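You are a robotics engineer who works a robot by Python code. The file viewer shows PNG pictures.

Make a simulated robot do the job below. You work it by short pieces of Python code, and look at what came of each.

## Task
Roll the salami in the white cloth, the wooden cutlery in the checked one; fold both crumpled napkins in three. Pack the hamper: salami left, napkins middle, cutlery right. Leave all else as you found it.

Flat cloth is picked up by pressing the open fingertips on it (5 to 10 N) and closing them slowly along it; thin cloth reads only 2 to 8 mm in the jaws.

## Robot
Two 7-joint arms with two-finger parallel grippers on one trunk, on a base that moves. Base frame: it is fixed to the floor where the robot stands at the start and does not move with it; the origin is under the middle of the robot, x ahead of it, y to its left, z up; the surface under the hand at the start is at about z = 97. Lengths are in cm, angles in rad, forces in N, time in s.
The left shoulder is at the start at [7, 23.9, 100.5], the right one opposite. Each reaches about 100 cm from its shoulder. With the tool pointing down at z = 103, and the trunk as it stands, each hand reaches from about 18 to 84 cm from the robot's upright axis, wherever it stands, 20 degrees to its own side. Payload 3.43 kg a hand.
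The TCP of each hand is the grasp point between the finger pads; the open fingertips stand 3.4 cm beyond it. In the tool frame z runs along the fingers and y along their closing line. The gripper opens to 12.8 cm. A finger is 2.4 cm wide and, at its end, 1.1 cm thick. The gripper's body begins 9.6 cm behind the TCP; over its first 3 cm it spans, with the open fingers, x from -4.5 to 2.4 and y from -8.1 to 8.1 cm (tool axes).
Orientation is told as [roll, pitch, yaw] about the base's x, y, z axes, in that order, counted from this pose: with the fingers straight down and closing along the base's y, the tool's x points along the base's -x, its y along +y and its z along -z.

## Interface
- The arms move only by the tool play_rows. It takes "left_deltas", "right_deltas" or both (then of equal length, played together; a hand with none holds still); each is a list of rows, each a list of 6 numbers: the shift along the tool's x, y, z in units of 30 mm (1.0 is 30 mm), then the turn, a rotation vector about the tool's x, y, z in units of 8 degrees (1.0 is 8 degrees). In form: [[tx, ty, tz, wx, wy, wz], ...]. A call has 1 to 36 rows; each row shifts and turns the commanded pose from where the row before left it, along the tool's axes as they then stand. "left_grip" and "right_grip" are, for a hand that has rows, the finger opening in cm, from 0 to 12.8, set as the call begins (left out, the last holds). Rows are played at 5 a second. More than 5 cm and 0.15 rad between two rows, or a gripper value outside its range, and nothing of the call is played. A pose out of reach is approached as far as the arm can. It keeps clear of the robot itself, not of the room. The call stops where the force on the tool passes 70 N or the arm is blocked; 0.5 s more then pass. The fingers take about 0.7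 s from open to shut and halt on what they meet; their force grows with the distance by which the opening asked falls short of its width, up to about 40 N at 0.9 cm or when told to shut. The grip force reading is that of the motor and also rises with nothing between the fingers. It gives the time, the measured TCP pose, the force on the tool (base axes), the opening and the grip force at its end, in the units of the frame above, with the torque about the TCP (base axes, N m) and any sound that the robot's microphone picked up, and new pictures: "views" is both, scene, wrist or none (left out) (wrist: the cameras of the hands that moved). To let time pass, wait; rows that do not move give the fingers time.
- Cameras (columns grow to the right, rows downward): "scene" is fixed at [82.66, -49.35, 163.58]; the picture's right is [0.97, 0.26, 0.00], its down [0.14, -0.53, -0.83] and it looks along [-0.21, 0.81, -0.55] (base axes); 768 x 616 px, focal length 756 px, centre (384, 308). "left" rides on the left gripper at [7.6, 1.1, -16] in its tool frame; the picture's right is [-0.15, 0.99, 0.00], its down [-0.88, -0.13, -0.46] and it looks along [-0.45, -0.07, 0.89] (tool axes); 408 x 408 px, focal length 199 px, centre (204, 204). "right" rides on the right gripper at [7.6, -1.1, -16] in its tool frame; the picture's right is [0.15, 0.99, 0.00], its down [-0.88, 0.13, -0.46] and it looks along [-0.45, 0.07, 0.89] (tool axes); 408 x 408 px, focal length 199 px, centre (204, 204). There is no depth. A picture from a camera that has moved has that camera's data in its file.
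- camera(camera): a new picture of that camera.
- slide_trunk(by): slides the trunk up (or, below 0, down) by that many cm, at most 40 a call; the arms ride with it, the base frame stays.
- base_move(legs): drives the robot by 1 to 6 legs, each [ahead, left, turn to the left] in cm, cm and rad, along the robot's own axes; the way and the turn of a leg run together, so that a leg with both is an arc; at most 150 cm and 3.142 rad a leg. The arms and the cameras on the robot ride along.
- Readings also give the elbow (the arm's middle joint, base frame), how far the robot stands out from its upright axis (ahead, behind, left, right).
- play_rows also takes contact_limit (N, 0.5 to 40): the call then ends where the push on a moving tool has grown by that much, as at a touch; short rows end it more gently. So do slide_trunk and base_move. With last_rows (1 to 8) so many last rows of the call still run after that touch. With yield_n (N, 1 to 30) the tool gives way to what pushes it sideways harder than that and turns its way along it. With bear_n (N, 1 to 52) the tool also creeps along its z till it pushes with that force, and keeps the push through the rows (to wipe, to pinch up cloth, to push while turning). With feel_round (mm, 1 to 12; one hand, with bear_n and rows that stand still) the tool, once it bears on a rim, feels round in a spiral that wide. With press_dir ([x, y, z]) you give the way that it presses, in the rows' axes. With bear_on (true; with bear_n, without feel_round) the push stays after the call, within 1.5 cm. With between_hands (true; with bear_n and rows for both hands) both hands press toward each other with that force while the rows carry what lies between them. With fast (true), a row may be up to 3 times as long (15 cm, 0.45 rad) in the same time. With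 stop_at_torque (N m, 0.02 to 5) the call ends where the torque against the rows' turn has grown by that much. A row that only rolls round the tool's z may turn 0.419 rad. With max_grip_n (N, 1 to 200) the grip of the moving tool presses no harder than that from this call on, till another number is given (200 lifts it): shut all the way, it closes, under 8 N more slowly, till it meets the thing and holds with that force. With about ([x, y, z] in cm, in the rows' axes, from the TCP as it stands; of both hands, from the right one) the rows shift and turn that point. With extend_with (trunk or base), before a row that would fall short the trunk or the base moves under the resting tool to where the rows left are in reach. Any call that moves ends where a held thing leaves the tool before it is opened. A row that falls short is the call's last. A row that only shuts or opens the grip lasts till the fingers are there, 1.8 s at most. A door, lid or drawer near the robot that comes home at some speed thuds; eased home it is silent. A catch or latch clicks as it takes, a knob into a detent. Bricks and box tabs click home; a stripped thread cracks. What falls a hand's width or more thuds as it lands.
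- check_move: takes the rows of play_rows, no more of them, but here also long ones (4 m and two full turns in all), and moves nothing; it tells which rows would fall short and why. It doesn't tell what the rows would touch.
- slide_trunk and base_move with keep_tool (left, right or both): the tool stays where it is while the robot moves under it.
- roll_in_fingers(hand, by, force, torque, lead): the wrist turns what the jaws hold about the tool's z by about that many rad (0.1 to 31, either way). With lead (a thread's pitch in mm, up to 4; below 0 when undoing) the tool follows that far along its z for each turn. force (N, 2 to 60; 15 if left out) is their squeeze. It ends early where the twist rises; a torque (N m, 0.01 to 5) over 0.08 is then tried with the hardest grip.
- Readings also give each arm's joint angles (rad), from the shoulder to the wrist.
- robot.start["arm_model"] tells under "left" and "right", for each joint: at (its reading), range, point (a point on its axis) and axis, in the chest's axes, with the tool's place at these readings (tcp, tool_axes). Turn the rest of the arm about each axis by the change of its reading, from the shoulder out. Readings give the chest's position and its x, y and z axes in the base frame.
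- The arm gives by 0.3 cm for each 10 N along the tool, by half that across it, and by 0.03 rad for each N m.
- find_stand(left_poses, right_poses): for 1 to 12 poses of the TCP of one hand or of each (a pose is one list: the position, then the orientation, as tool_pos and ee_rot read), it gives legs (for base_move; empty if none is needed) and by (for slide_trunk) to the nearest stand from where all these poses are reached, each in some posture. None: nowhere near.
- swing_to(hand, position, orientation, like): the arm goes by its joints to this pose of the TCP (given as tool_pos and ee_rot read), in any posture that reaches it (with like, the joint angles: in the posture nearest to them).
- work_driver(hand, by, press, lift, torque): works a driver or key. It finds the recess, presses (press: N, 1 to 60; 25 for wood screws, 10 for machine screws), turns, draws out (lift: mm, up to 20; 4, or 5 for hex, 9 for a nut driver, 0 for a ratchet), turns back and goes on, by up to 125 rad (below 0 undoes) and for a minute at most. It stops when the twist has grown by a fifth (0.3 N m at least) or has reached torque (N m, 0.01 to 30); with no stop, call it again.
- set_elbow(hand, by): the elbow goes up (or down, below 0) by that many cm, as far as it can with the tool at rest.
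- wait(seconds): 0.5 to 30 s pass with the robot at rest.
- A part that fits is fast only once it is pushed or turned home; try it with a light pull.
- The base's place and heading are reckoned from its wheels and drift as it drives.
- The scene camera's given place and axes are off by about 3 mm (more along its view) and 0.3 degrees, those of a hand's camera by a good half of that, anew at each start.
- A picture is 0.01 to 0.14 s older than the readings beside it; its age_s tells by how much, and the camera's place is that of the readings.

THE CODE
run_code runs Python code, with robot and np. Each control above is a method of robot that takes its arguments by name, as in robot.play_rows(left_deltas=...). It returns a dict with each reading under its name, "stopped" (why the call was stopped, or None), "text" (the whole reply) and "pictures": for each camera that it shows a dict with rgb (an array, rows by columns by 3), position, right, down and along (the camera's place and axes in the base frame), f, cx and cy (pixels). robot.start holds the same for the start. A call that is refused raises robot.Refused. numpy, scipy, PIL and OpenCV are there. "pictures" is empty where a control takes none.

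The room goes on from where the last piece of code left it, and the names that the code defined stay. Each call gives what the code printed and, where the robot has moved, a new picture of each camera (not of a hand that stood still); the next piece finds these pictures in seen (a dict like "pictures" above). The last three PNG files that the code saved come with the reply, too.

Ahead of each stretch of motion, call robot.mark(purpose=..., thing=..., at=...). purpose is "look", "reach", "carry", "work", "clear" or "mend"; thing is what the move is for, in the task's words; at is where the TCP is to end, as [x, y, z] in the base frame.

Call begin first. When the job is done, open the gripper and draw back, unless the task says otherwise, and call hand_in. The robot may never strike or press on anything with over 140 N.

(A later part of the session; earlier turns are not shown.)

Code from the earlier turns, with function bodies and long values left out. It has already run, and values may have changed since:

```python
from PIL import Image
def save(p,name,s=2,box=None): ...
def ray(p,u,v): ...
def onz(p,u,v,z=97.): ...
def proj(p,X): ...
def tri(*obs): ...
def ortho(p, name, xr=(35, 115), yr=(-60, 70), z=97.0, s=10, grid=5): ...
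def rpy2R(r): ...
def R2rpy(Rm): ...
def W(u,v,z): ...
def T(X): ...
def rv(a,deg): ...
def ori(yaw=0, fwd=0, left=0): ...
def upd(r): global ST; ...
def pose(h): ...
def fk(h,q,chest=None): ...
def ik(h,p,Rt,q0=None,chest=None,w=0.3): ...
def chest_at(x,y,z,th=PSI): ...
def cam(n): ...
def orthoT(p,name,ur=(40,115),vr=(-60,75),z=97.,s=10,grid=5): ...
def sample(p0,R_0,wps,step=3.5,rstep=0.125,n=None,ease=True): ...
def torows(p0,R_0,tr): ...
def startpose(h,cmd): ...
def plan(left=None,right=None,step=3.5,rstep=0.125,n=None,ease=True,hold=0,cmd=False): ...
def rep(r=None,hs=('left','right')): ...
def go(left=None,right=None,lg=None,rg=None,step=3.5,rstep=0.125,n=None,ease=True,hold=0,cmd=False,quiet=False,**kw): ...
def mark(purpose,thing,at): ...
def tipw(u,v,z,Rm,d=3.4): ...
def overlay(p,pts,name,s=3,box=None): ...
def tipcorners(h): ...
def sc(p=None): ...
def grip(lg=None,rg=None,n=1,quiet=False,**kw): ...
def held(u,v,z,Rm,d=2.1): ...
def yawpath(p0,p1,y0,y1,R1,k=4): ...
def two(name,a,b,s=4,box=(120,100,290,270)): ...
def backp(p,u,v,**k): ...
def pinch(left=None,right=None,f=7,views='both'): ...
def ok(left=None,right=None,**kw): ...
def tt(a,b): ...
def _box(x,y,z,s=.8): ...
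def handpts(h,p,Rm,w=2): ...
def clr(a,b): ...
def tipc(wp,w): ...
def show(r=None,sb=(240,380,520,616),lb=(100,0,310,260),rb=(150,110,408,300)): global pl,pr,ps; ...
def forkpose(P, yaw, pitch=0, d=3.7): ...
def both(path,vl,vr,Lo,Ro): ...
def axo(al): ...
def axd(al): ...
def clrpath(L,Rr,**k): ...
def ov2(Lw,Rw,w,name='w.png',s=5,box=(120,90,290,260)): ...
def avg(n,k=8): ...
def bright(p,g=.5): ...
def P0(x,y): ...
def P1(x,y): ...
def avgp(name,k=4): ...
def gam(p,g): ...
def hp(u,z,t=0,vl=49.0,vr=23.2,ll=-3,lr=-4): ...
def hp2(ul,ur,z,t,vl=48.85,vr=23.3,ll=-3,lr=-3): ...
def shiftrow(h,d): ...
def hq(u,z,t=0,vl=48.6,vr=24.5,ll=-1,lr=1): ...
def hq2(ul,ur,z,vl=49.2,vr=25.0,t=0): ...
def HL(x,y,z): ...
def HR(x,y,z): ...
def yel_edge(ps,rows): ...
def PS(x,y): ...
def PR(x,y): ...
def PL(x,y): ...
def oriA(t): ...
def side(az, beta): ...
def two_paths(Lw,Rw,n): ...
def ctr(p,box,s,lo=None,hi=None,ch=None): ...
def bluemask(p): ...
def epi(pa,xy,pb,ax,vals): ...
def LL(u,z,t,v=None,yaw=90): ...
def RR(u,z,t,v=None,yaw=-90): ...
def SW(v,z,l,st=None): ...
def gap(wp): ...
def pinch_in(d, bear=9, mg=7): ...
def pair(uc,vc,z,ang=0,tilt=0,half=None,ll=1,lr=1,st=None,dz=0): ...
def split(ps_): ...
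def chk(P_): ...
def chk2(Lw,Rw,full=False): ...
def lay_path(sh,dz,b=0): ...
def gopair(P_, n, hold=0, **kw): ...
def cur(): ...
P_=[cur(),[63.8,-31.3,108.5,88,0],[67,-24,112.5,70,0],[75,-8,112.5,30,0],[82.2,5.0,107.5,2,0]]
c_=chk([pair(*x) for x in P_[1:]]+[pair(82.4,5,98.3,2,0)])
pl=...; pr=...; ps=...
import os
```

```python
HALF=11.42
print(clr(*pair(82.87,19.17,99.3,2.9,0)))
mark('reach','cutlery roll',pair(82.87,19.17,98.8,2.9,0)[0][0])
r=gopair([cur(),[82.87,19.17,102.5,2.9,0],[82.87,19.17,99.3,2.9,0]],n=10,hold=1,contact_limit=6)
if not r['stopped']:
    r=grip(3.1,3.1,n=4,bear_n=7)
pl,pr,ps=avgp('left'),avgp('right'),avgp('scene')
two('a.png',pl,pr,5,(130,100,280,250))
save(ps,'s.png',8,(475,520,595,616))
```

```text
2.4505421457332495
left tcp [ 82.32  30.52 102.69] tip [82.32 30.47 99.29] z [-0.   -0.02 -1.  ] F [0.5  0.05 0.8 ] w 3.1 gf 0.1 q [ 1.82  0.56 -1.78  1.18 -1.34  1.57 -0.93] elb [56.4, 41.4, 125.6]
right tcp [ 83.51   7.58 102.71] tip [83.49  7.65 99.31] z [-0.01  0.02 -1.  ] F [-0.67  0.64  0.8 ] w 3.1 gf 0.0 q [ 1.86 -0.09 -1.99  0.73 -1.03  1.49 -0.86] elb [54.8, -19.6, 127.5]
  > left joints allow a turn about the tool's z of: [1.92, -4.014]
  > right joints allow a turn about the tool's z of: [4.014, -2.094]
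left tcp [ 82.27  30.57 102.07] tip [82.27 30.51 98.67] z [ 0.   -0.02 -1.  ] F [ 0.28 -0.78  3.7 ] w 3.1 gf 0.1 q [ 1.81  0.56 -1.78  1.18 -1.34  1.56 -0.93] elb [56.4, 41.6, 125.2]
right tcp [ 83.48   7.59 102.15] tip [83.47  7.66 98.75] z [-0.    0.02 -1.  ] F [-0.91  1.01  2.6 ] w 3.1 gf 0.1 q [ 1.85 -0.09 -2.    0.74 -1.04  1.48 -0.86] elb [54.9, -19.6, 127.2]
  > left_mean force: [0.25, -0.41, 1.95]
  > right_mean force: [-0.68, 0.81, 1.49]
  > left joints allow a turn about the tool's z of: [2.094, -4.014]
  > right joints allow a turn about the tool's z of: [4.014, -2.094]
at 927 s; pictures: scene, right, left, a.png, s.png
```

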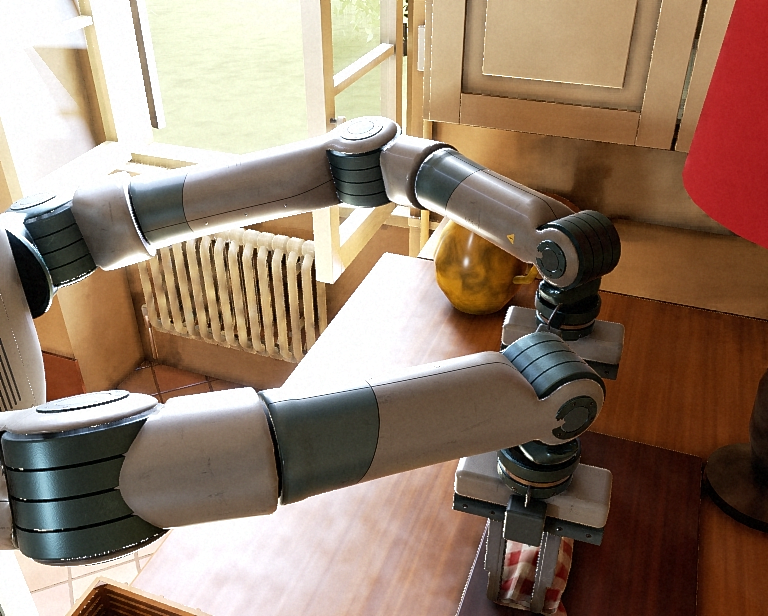

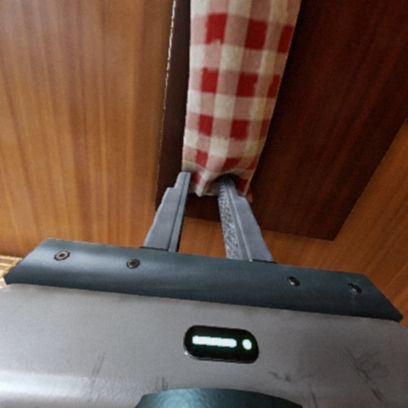

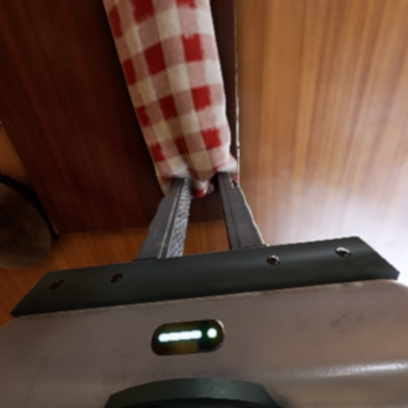

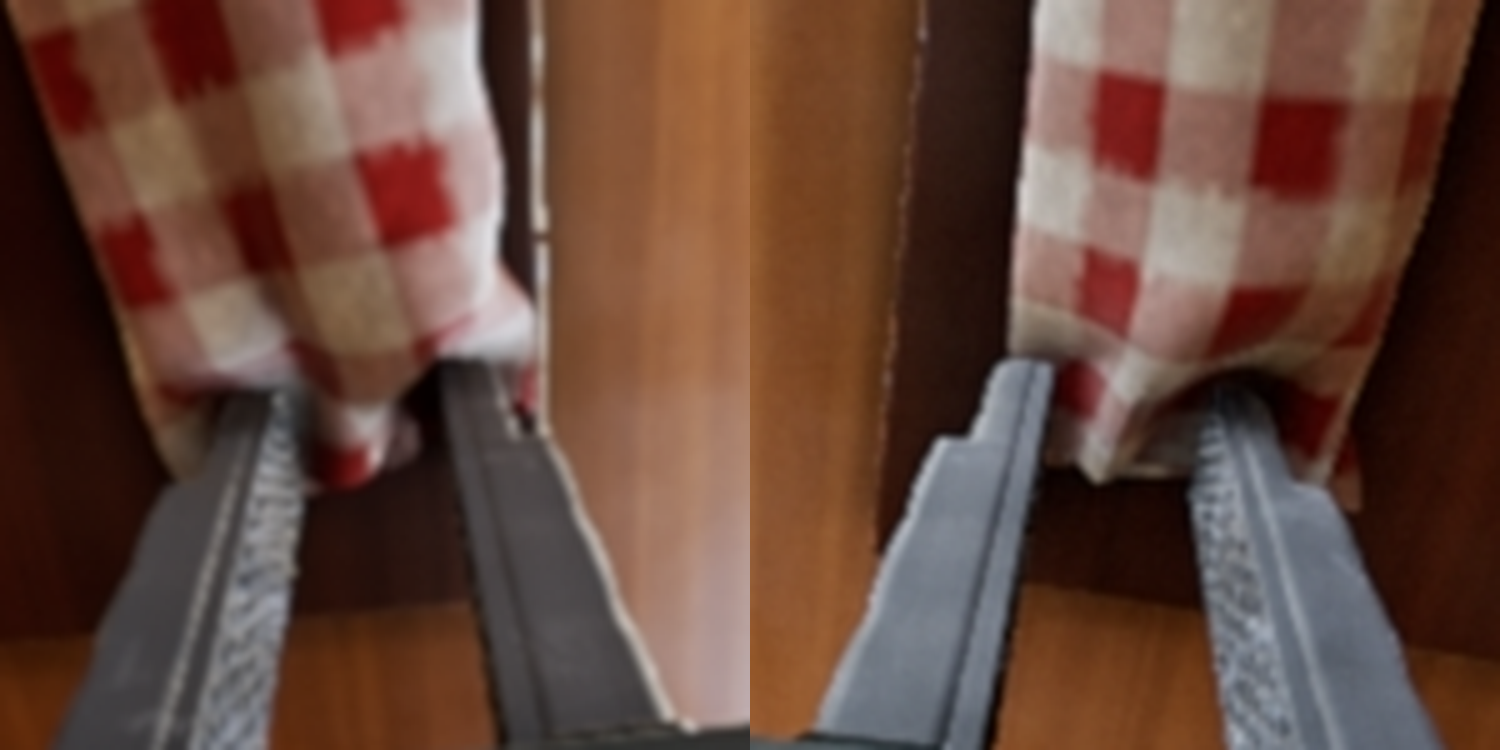

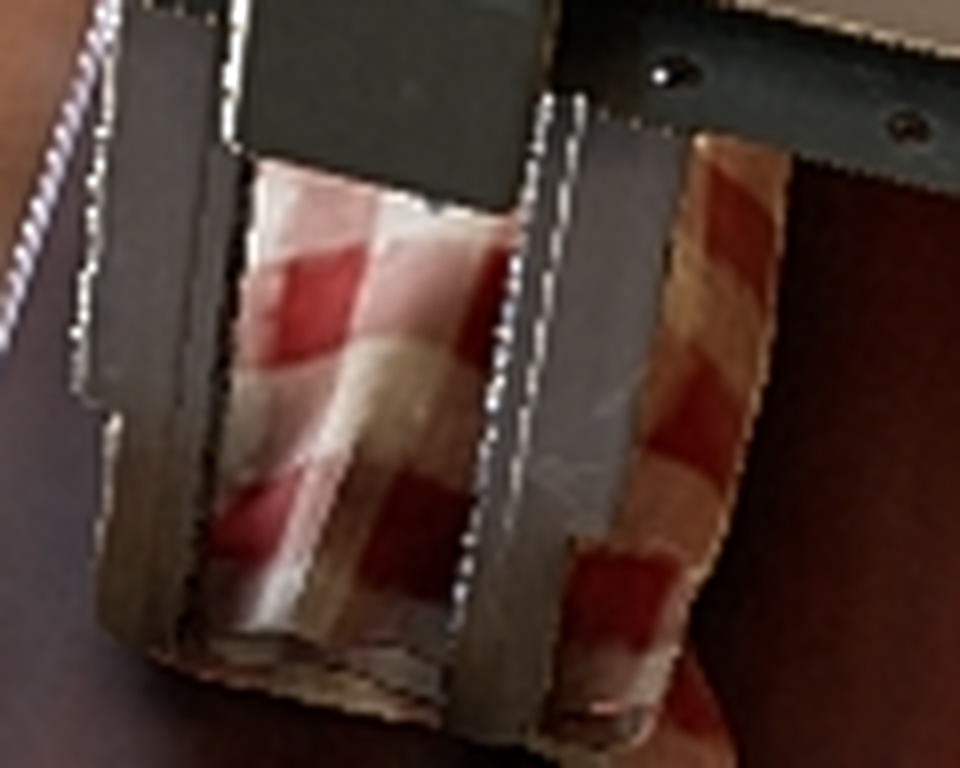

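```python
mark('work','cutlery roll',pose('left')[0])
r=grip(3.1,3.1,n=3,bear_n=7)
r=grip(0,0,n=7,max_grip_n=7,bear_n=7)
pl,pr,ps=avgp('left'),avgp('right'),avgp('scene')
two('a.png',pl,pr,5,(130,100,280,250))
save(ps,'s.png',8,(475,520,595,616))
```

```text
left tcp [ 82.25  30.53 102.04] tip [82.26 30.48 98.64] z [ 0.   -0.02 -1.  ] F [0.86 0.49 6.3 ] w 3.1 gf 0.2 q [ 1.81  0.56 -1.78  1.18 -1.34  1.56 -0.93] elb [56.4, 41.5, 125.2]
right tcp [ 83.45   7.64 102.05] tip [83.44  7.7  98.65] z [-0.    0.02 -1.  ] F [-0.71  0.03  5.7 ] w 3.1 gf 0.1 q [ 1.85 -0.09 -2.    0.74 -1.04  1.48 -0.86] elb [54.9, -19.6, 127.1]
  > left_mean force: [0.21, -0.18, 5.0]
  > right_mean force: [-0.65, 0.85, 3.51]
  > left joints allow a turn about the tool's z of: [2.094, -4.014]
  > right joints allow a turn about the tool's z of: [4.014, -2.094]
left tcp [ 82.19  30.53 102.08] tip [82.21 30.47 98.68] z [ 0.01 -0.02 -1.  ] F [-0.66 -1.47  6.6 ] w 0.88 gf 5.2 q [ 1.81  0.56 -1.78  1.19 -1.35  1.56 -0.93] elb [56.4, 41.6, 125.2]
right tcp [ 83.37   7.67 102.09] tip [83.37  7.75 98.69] z [-0.    0.02 -1.  ] F [-1.55  0.45  7.  ] w 0.74 gf 5.3 q [ 1.85 -0.09 -1.99  0.74 -1.04  1.47 -0.86] elb [54.9, -19.8, 127.1]
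  > left_mean force: [-0.58, -1.54, 6.88]
  > right_mean force: [-1.38, 0.63, 7.22]
  > left joints allow a turn about the tool's z of: [2.094, -4.014]
  > right joints allow a turn about the tool's z of: [4.014, -2.094]
at 933 s; pictures: scene, right, left, a.png, s.png
```

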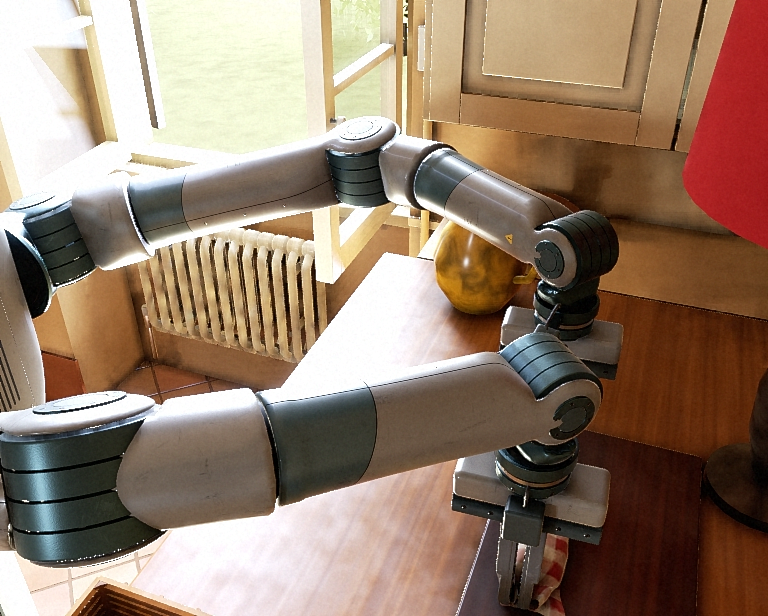

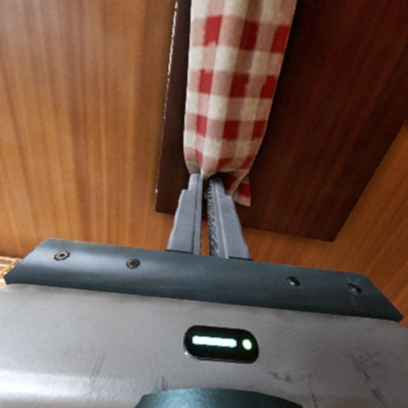

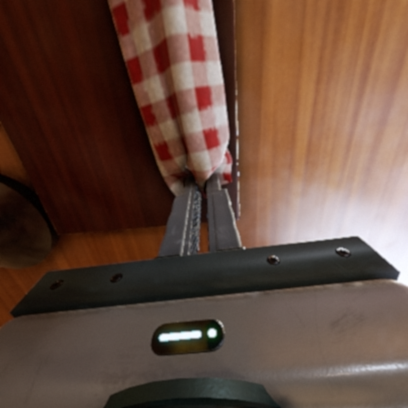

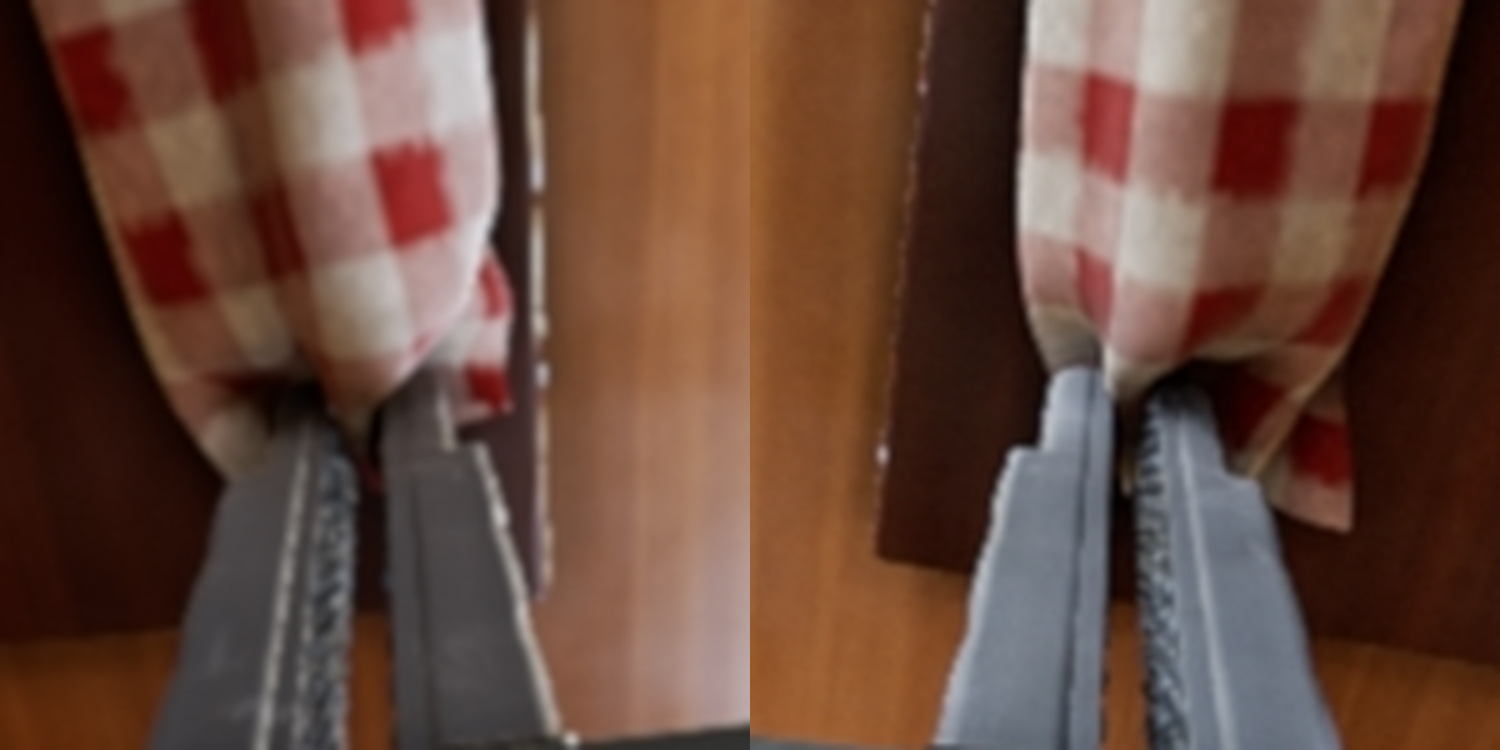

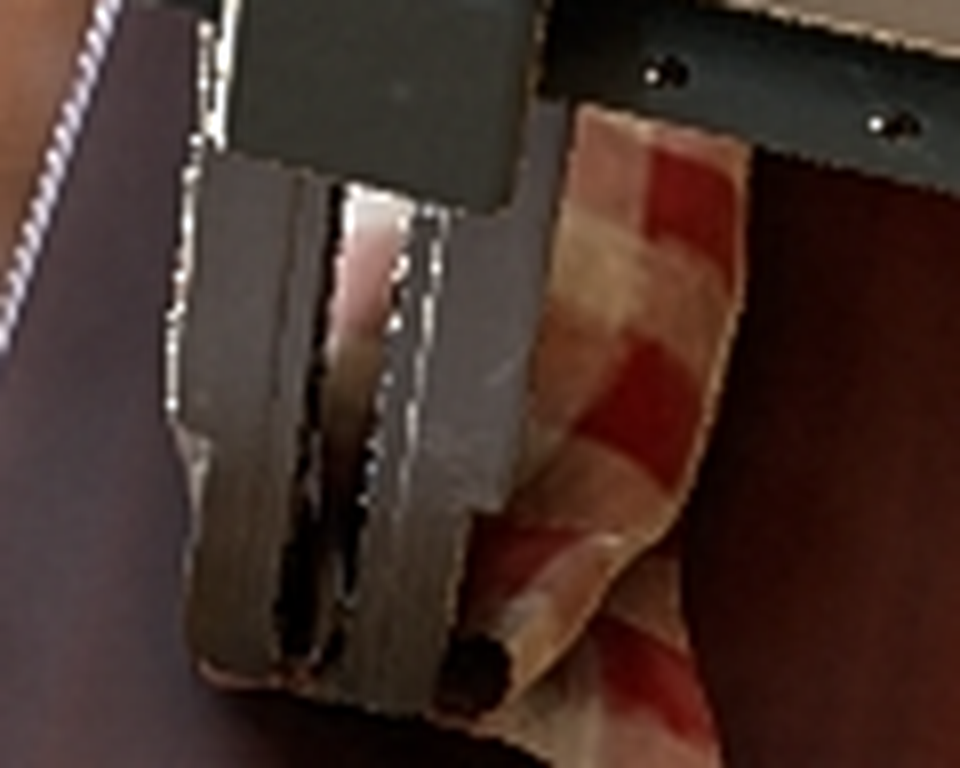

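```python
r=grip(0,0,n=4,max_grip_n=20)
pl,pr,ps=avgp('left'),avgp('right'),avgp('scene')
two('a.png',pl,pr,5,(130,100,280,250))
save(ps,'s.png',8,(475,520,595,616))
```

```text
left tcp [ 82.19  30.51 102.07] tip [82.21 30.45 98.67] z [ 0.   -0.02 -1.  ] F [-0.65 -1.57  6.9 ] w 0.37 gf 21.5 q [ 1.81  0.56 -1.78  1.19 -1.35  1.56 -0.93] elb [56.4, 41.6, 125.2]
right tcp [ 83.35   7.69 102.09] tip [83.36  7.75 98.69] z [ 0.    0.02 -1.  ] F [-0.4   0.97  6.5 ] w 0.32 gf 21.3 q [ 1.85 -0.09 -2.    0.75 -1.04  1.47 -0.86] elb [54.9, -19.8, 127.2]
  > left_mean force: [-0.82, -1.31, 6.82]
  > right_mean force: [-0.61, 1.05, 6.57]
  > left joints allow a turn about the tool's z of: [2.094, -4.014]
  > right joints allow a turn about the tool's z of: [4.014, -2.094]
at 935 s; pictures: scene, right, left, a.png, s.png
```

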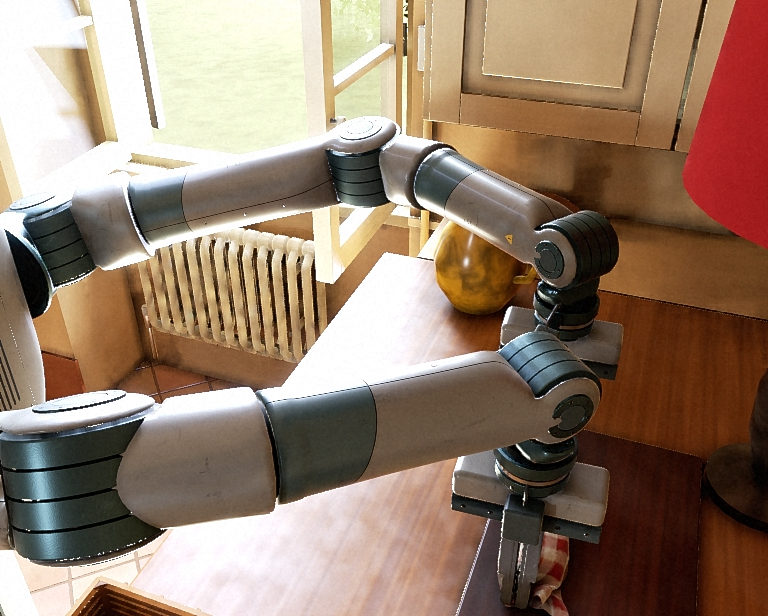

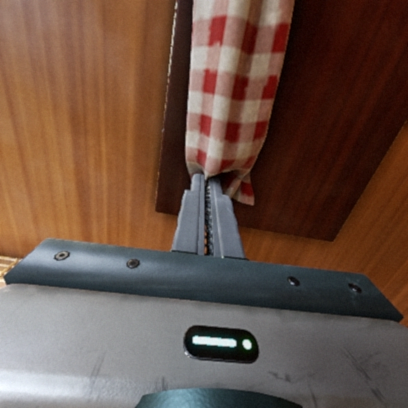

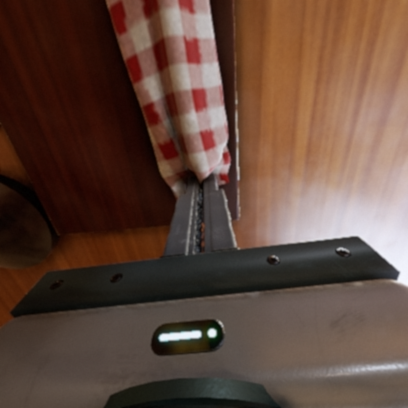

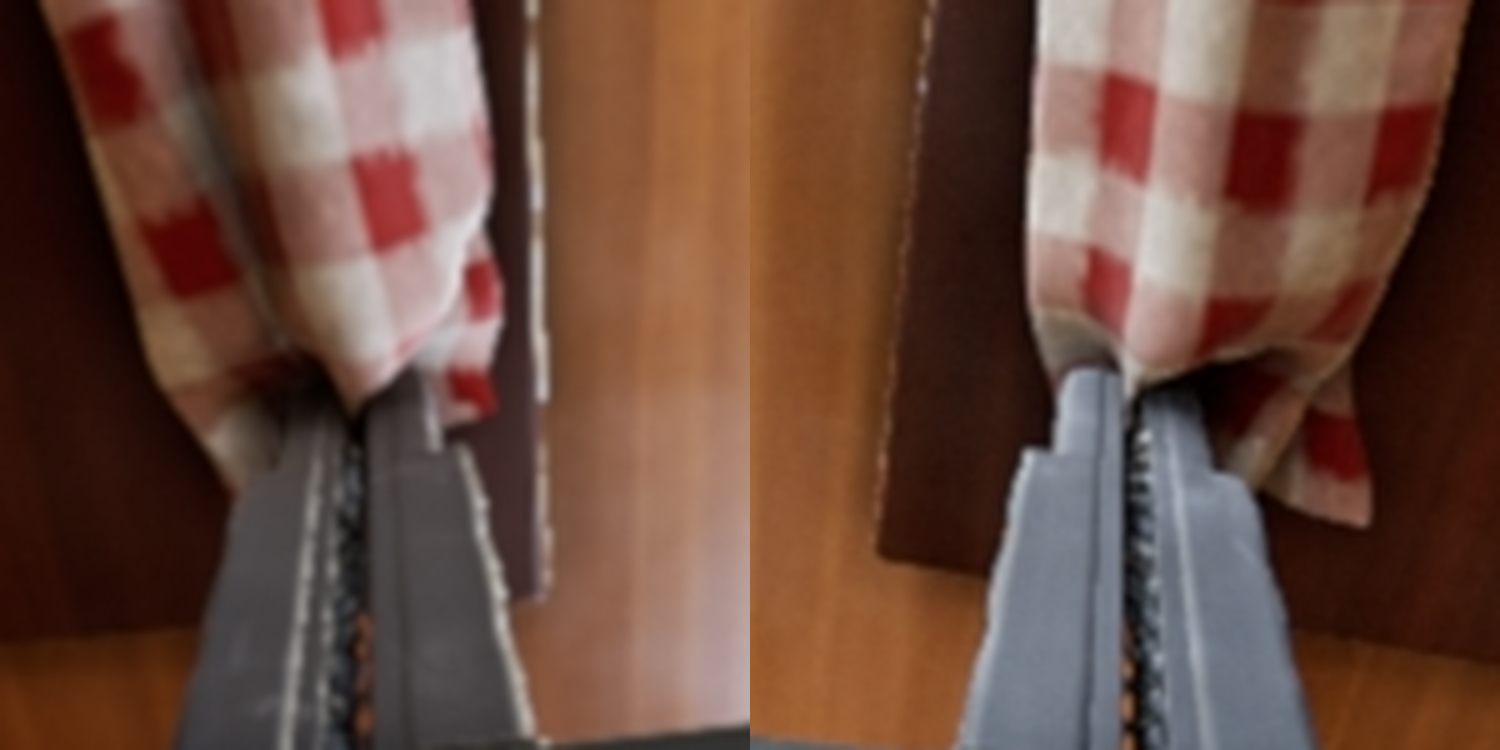

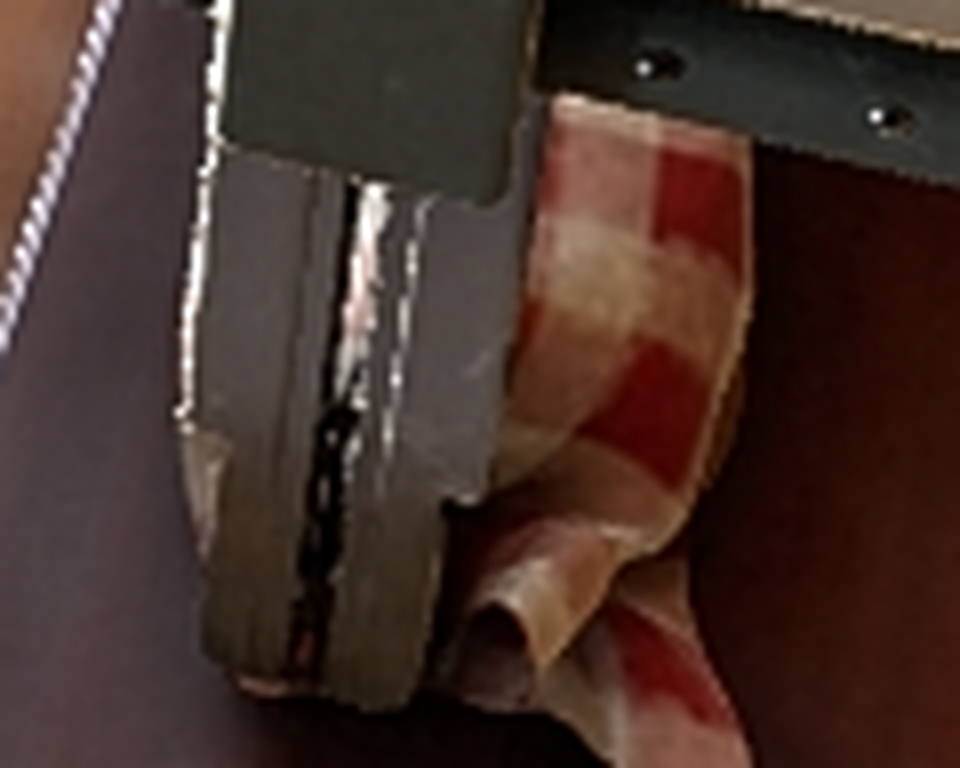

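```python
HALF=11.38
c0=cur()
mark('carry','cutlery roll',pair(63.2,-43,100.3,90,-6)[0][0])
r=gopair([c0,[c0[0],c0[1],103.2,c0[3],0]],n=8,hold=1)
pl,pr,ps=avgp('left'),avgp('right'),avgp('scene')
two('a.png',pl,pr,4,(110,40,310,250))
save(ps,'s.png',8,(475,520,595,616))
```

```text
left tcp [ 82.29  30.54 106.21] tip [ 82.3   30.48 102.81] z [ 0.   -0.02 -1.  ] F [ 0.3   0.03 -0.2 ] w 0.36 gf 20.7 q [ 1.86  0.55 -1.76  1.15 -1.32  1.63 -0.94] elb [56.1, 41.0, 127.2]
right tcp [ 83.49   7.62 106.26] tip [ 83.49   7.68 102.86] z [ 0.    0.02 -1.  ] F [-0.67  0.64 -0.3 ] w 0.31 gf 21.1 q [ 1.89 -0.11 -1.97  0.69 -1.03  1.54 -0.89] elb [54.3, -18.9, 129.0]
  > left joints allow a turn about the tool's z of: [1.92, -4.014]
  > right joints allow a turn about the tool's z of: [4.014, -2.094]
at 938 s; pictures: scene, right, left, a.png, s.png
```

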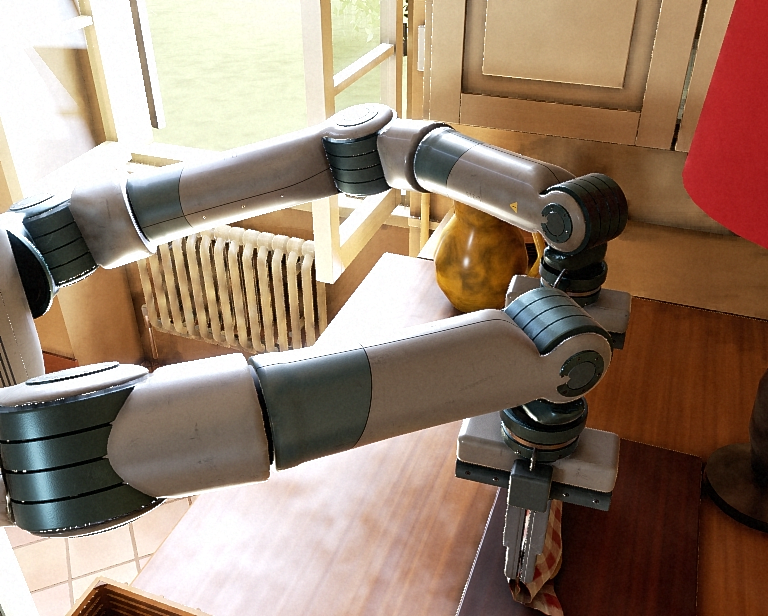

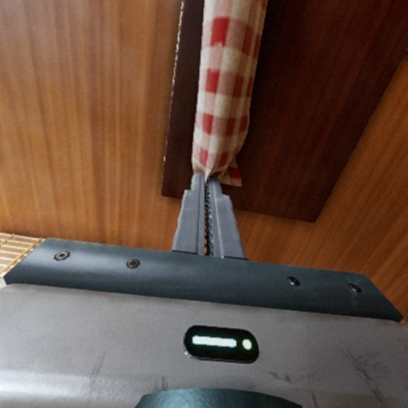

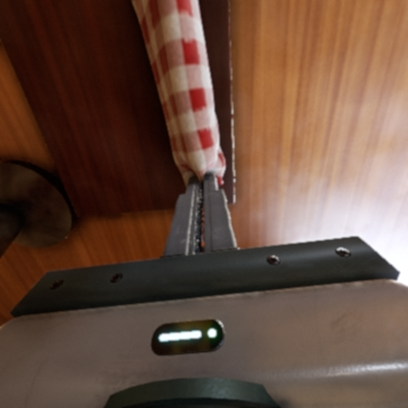

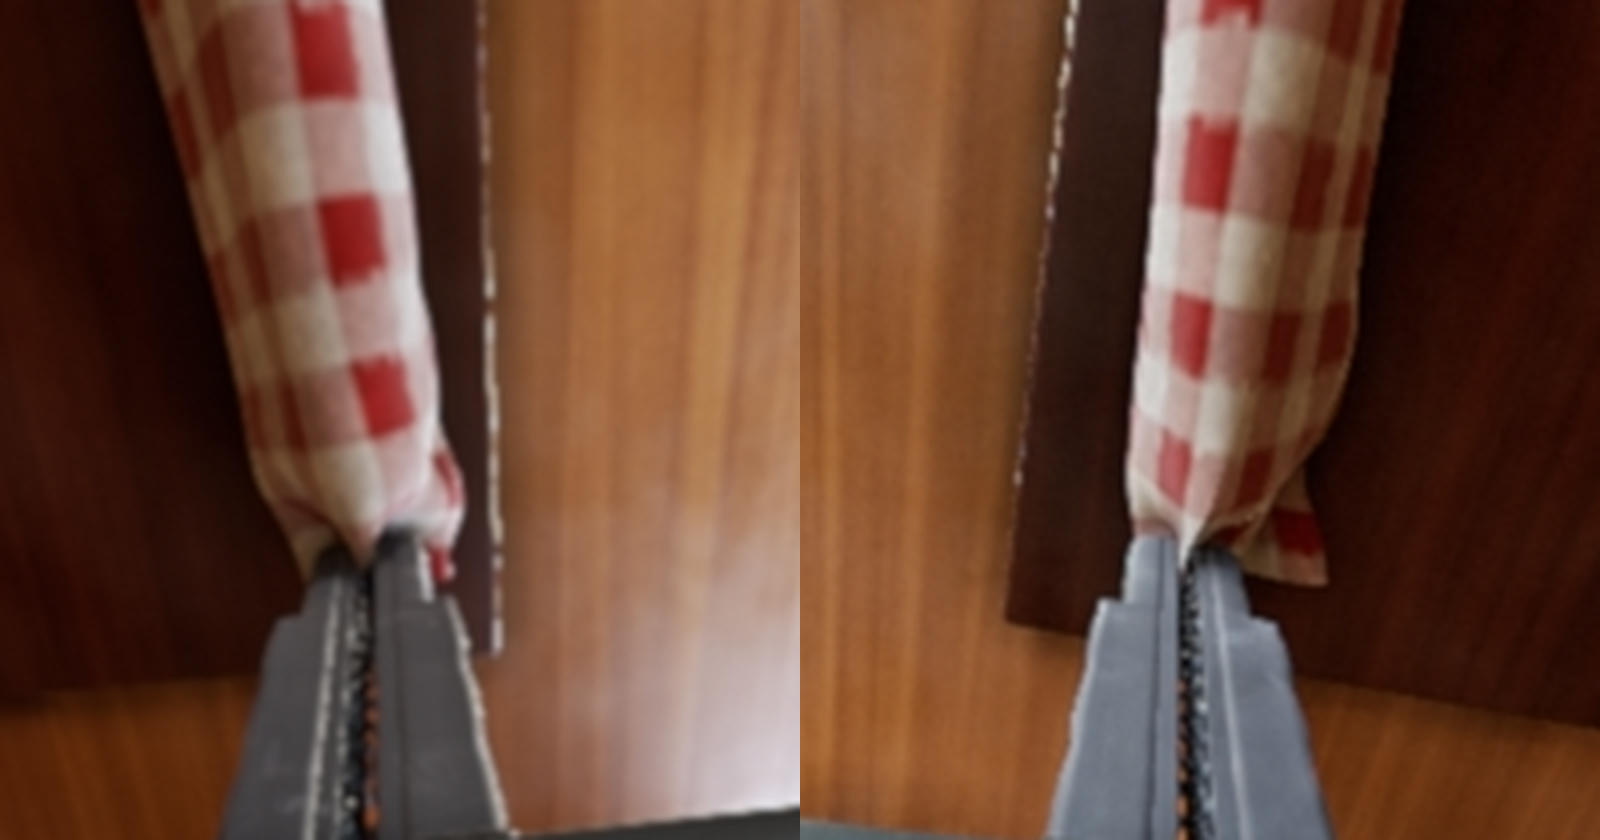

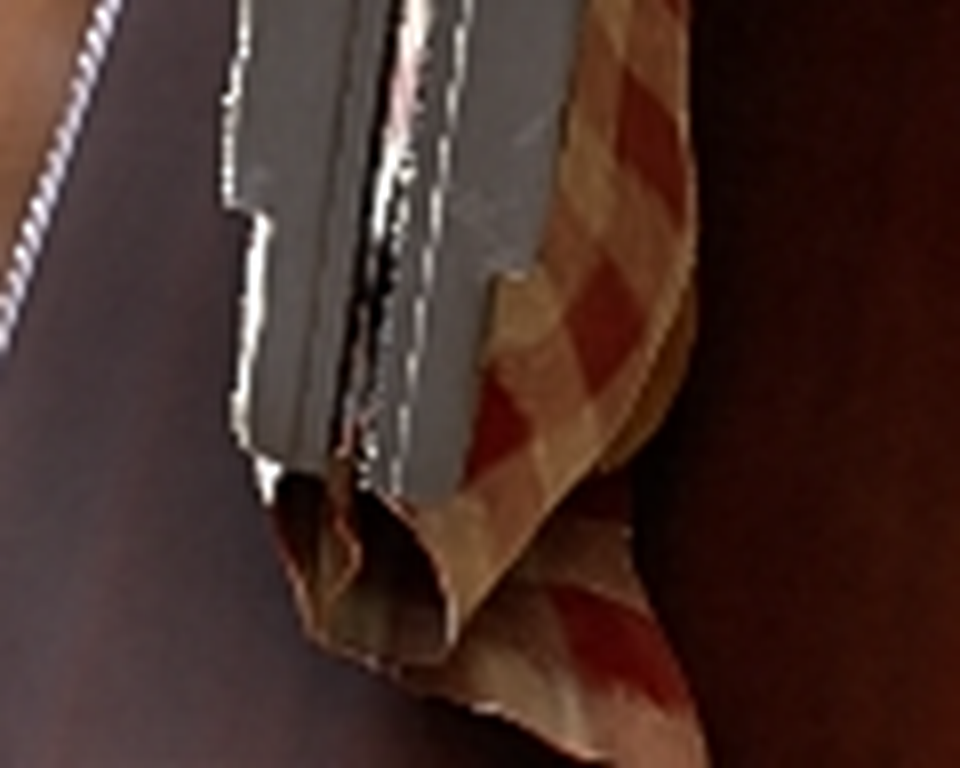

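```python
ps=avgp('scene',12);pr=avgp('right',10);pl=avgp('left',10)
def g_(p,g=0.55): 
    q=dict(p);q['rgb']=(255*(p['rgb']/255.)**g).astype(np.uint8);return q
save(g_(ps),'s.png',14,(515,535,585,616))
save(g_(pr),'a.png',7,(180,60,290,200))
save(g_(pl),'b.png',5,(110,0,250,200))
```

```text
at 938 s; pictures: s.png, a.png, b.png
```

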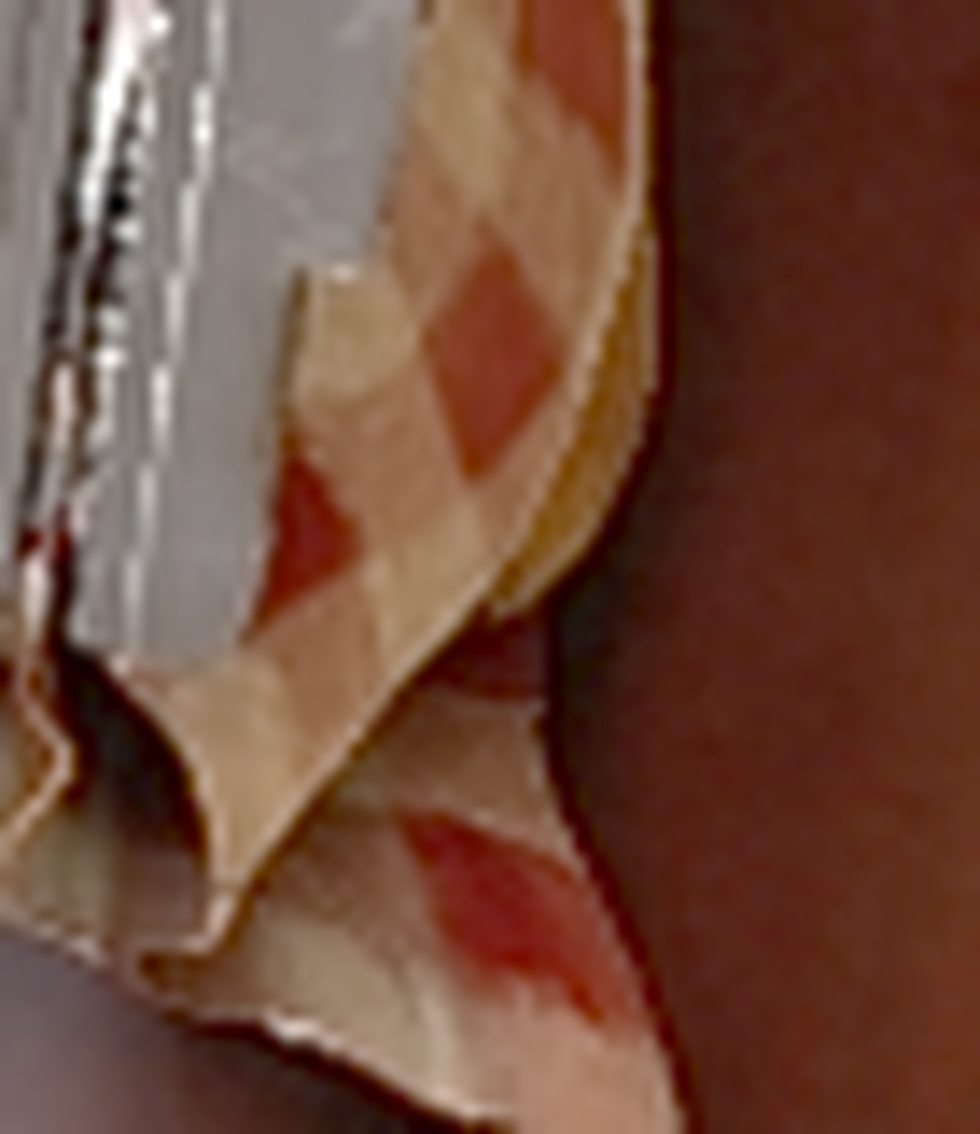

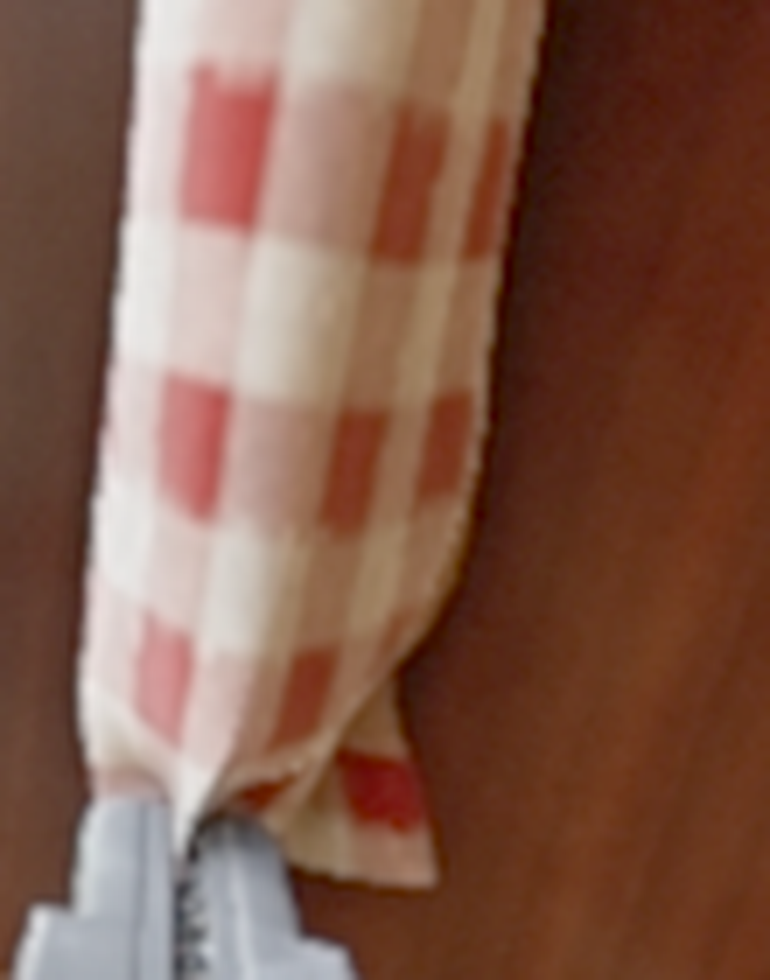

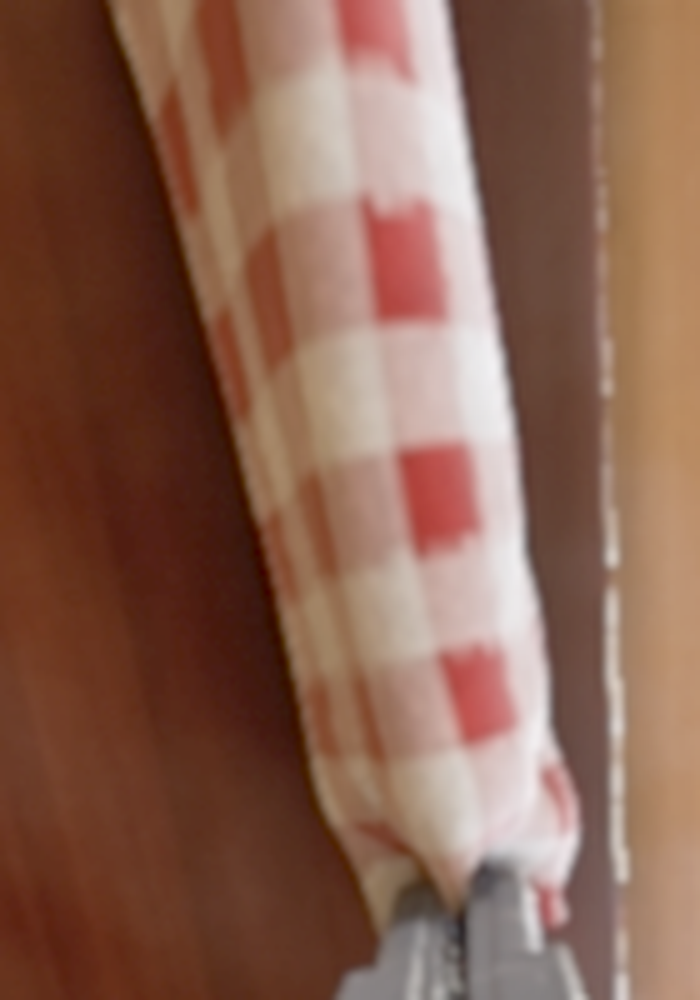

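```python
PS1=ps
c0=cur()
r=gopair([c0,[c0[0],c0[1],105.6,c0[3],0]],n=7,hold=1)
ps=avgp('scene',12);pr=avgp('right',6);pl=avgp('left',6)
two('s.png',gam(PS1,.6),gam(ps,.6),9,(490,500,590,616))
two('a.png',gam(pl,.7),gam(pr,.7),4,(110,0,310,220))
```

```text
left tcp [ 82.28  30.52 108.97] tip [ 82.29  30.46 105.57] z [ 0.   -0.02 -1.  ] F [-0.1  -1.01  0.  ] w 0.36 gf 21.0 q [ 1.89  0.53 -1.75  1.11 -1.31  1.67 -0.95] elb [56.0, 40.5, 128.4]
right tcp [ 83.5    7.63 108.97] tip [ 83.49   7.71 105.57] z [-0.    0.02 -1.  ] F [-1.16  0.59  0.6 ] w 0.31 gf 21.6 q [ 1.92 -0.12 -1.95  0.63 -1.02  1.6  -0.92] elb [54.0, -18.1, 129.9]
  > left joints allow a turn about the tool's z of: [1.92, -4.189]
  > right joints allow a turn about the tool's z of: [4.014, -2.094]
at 941 s; pictures: scene, right, left, s.png, a.png
```

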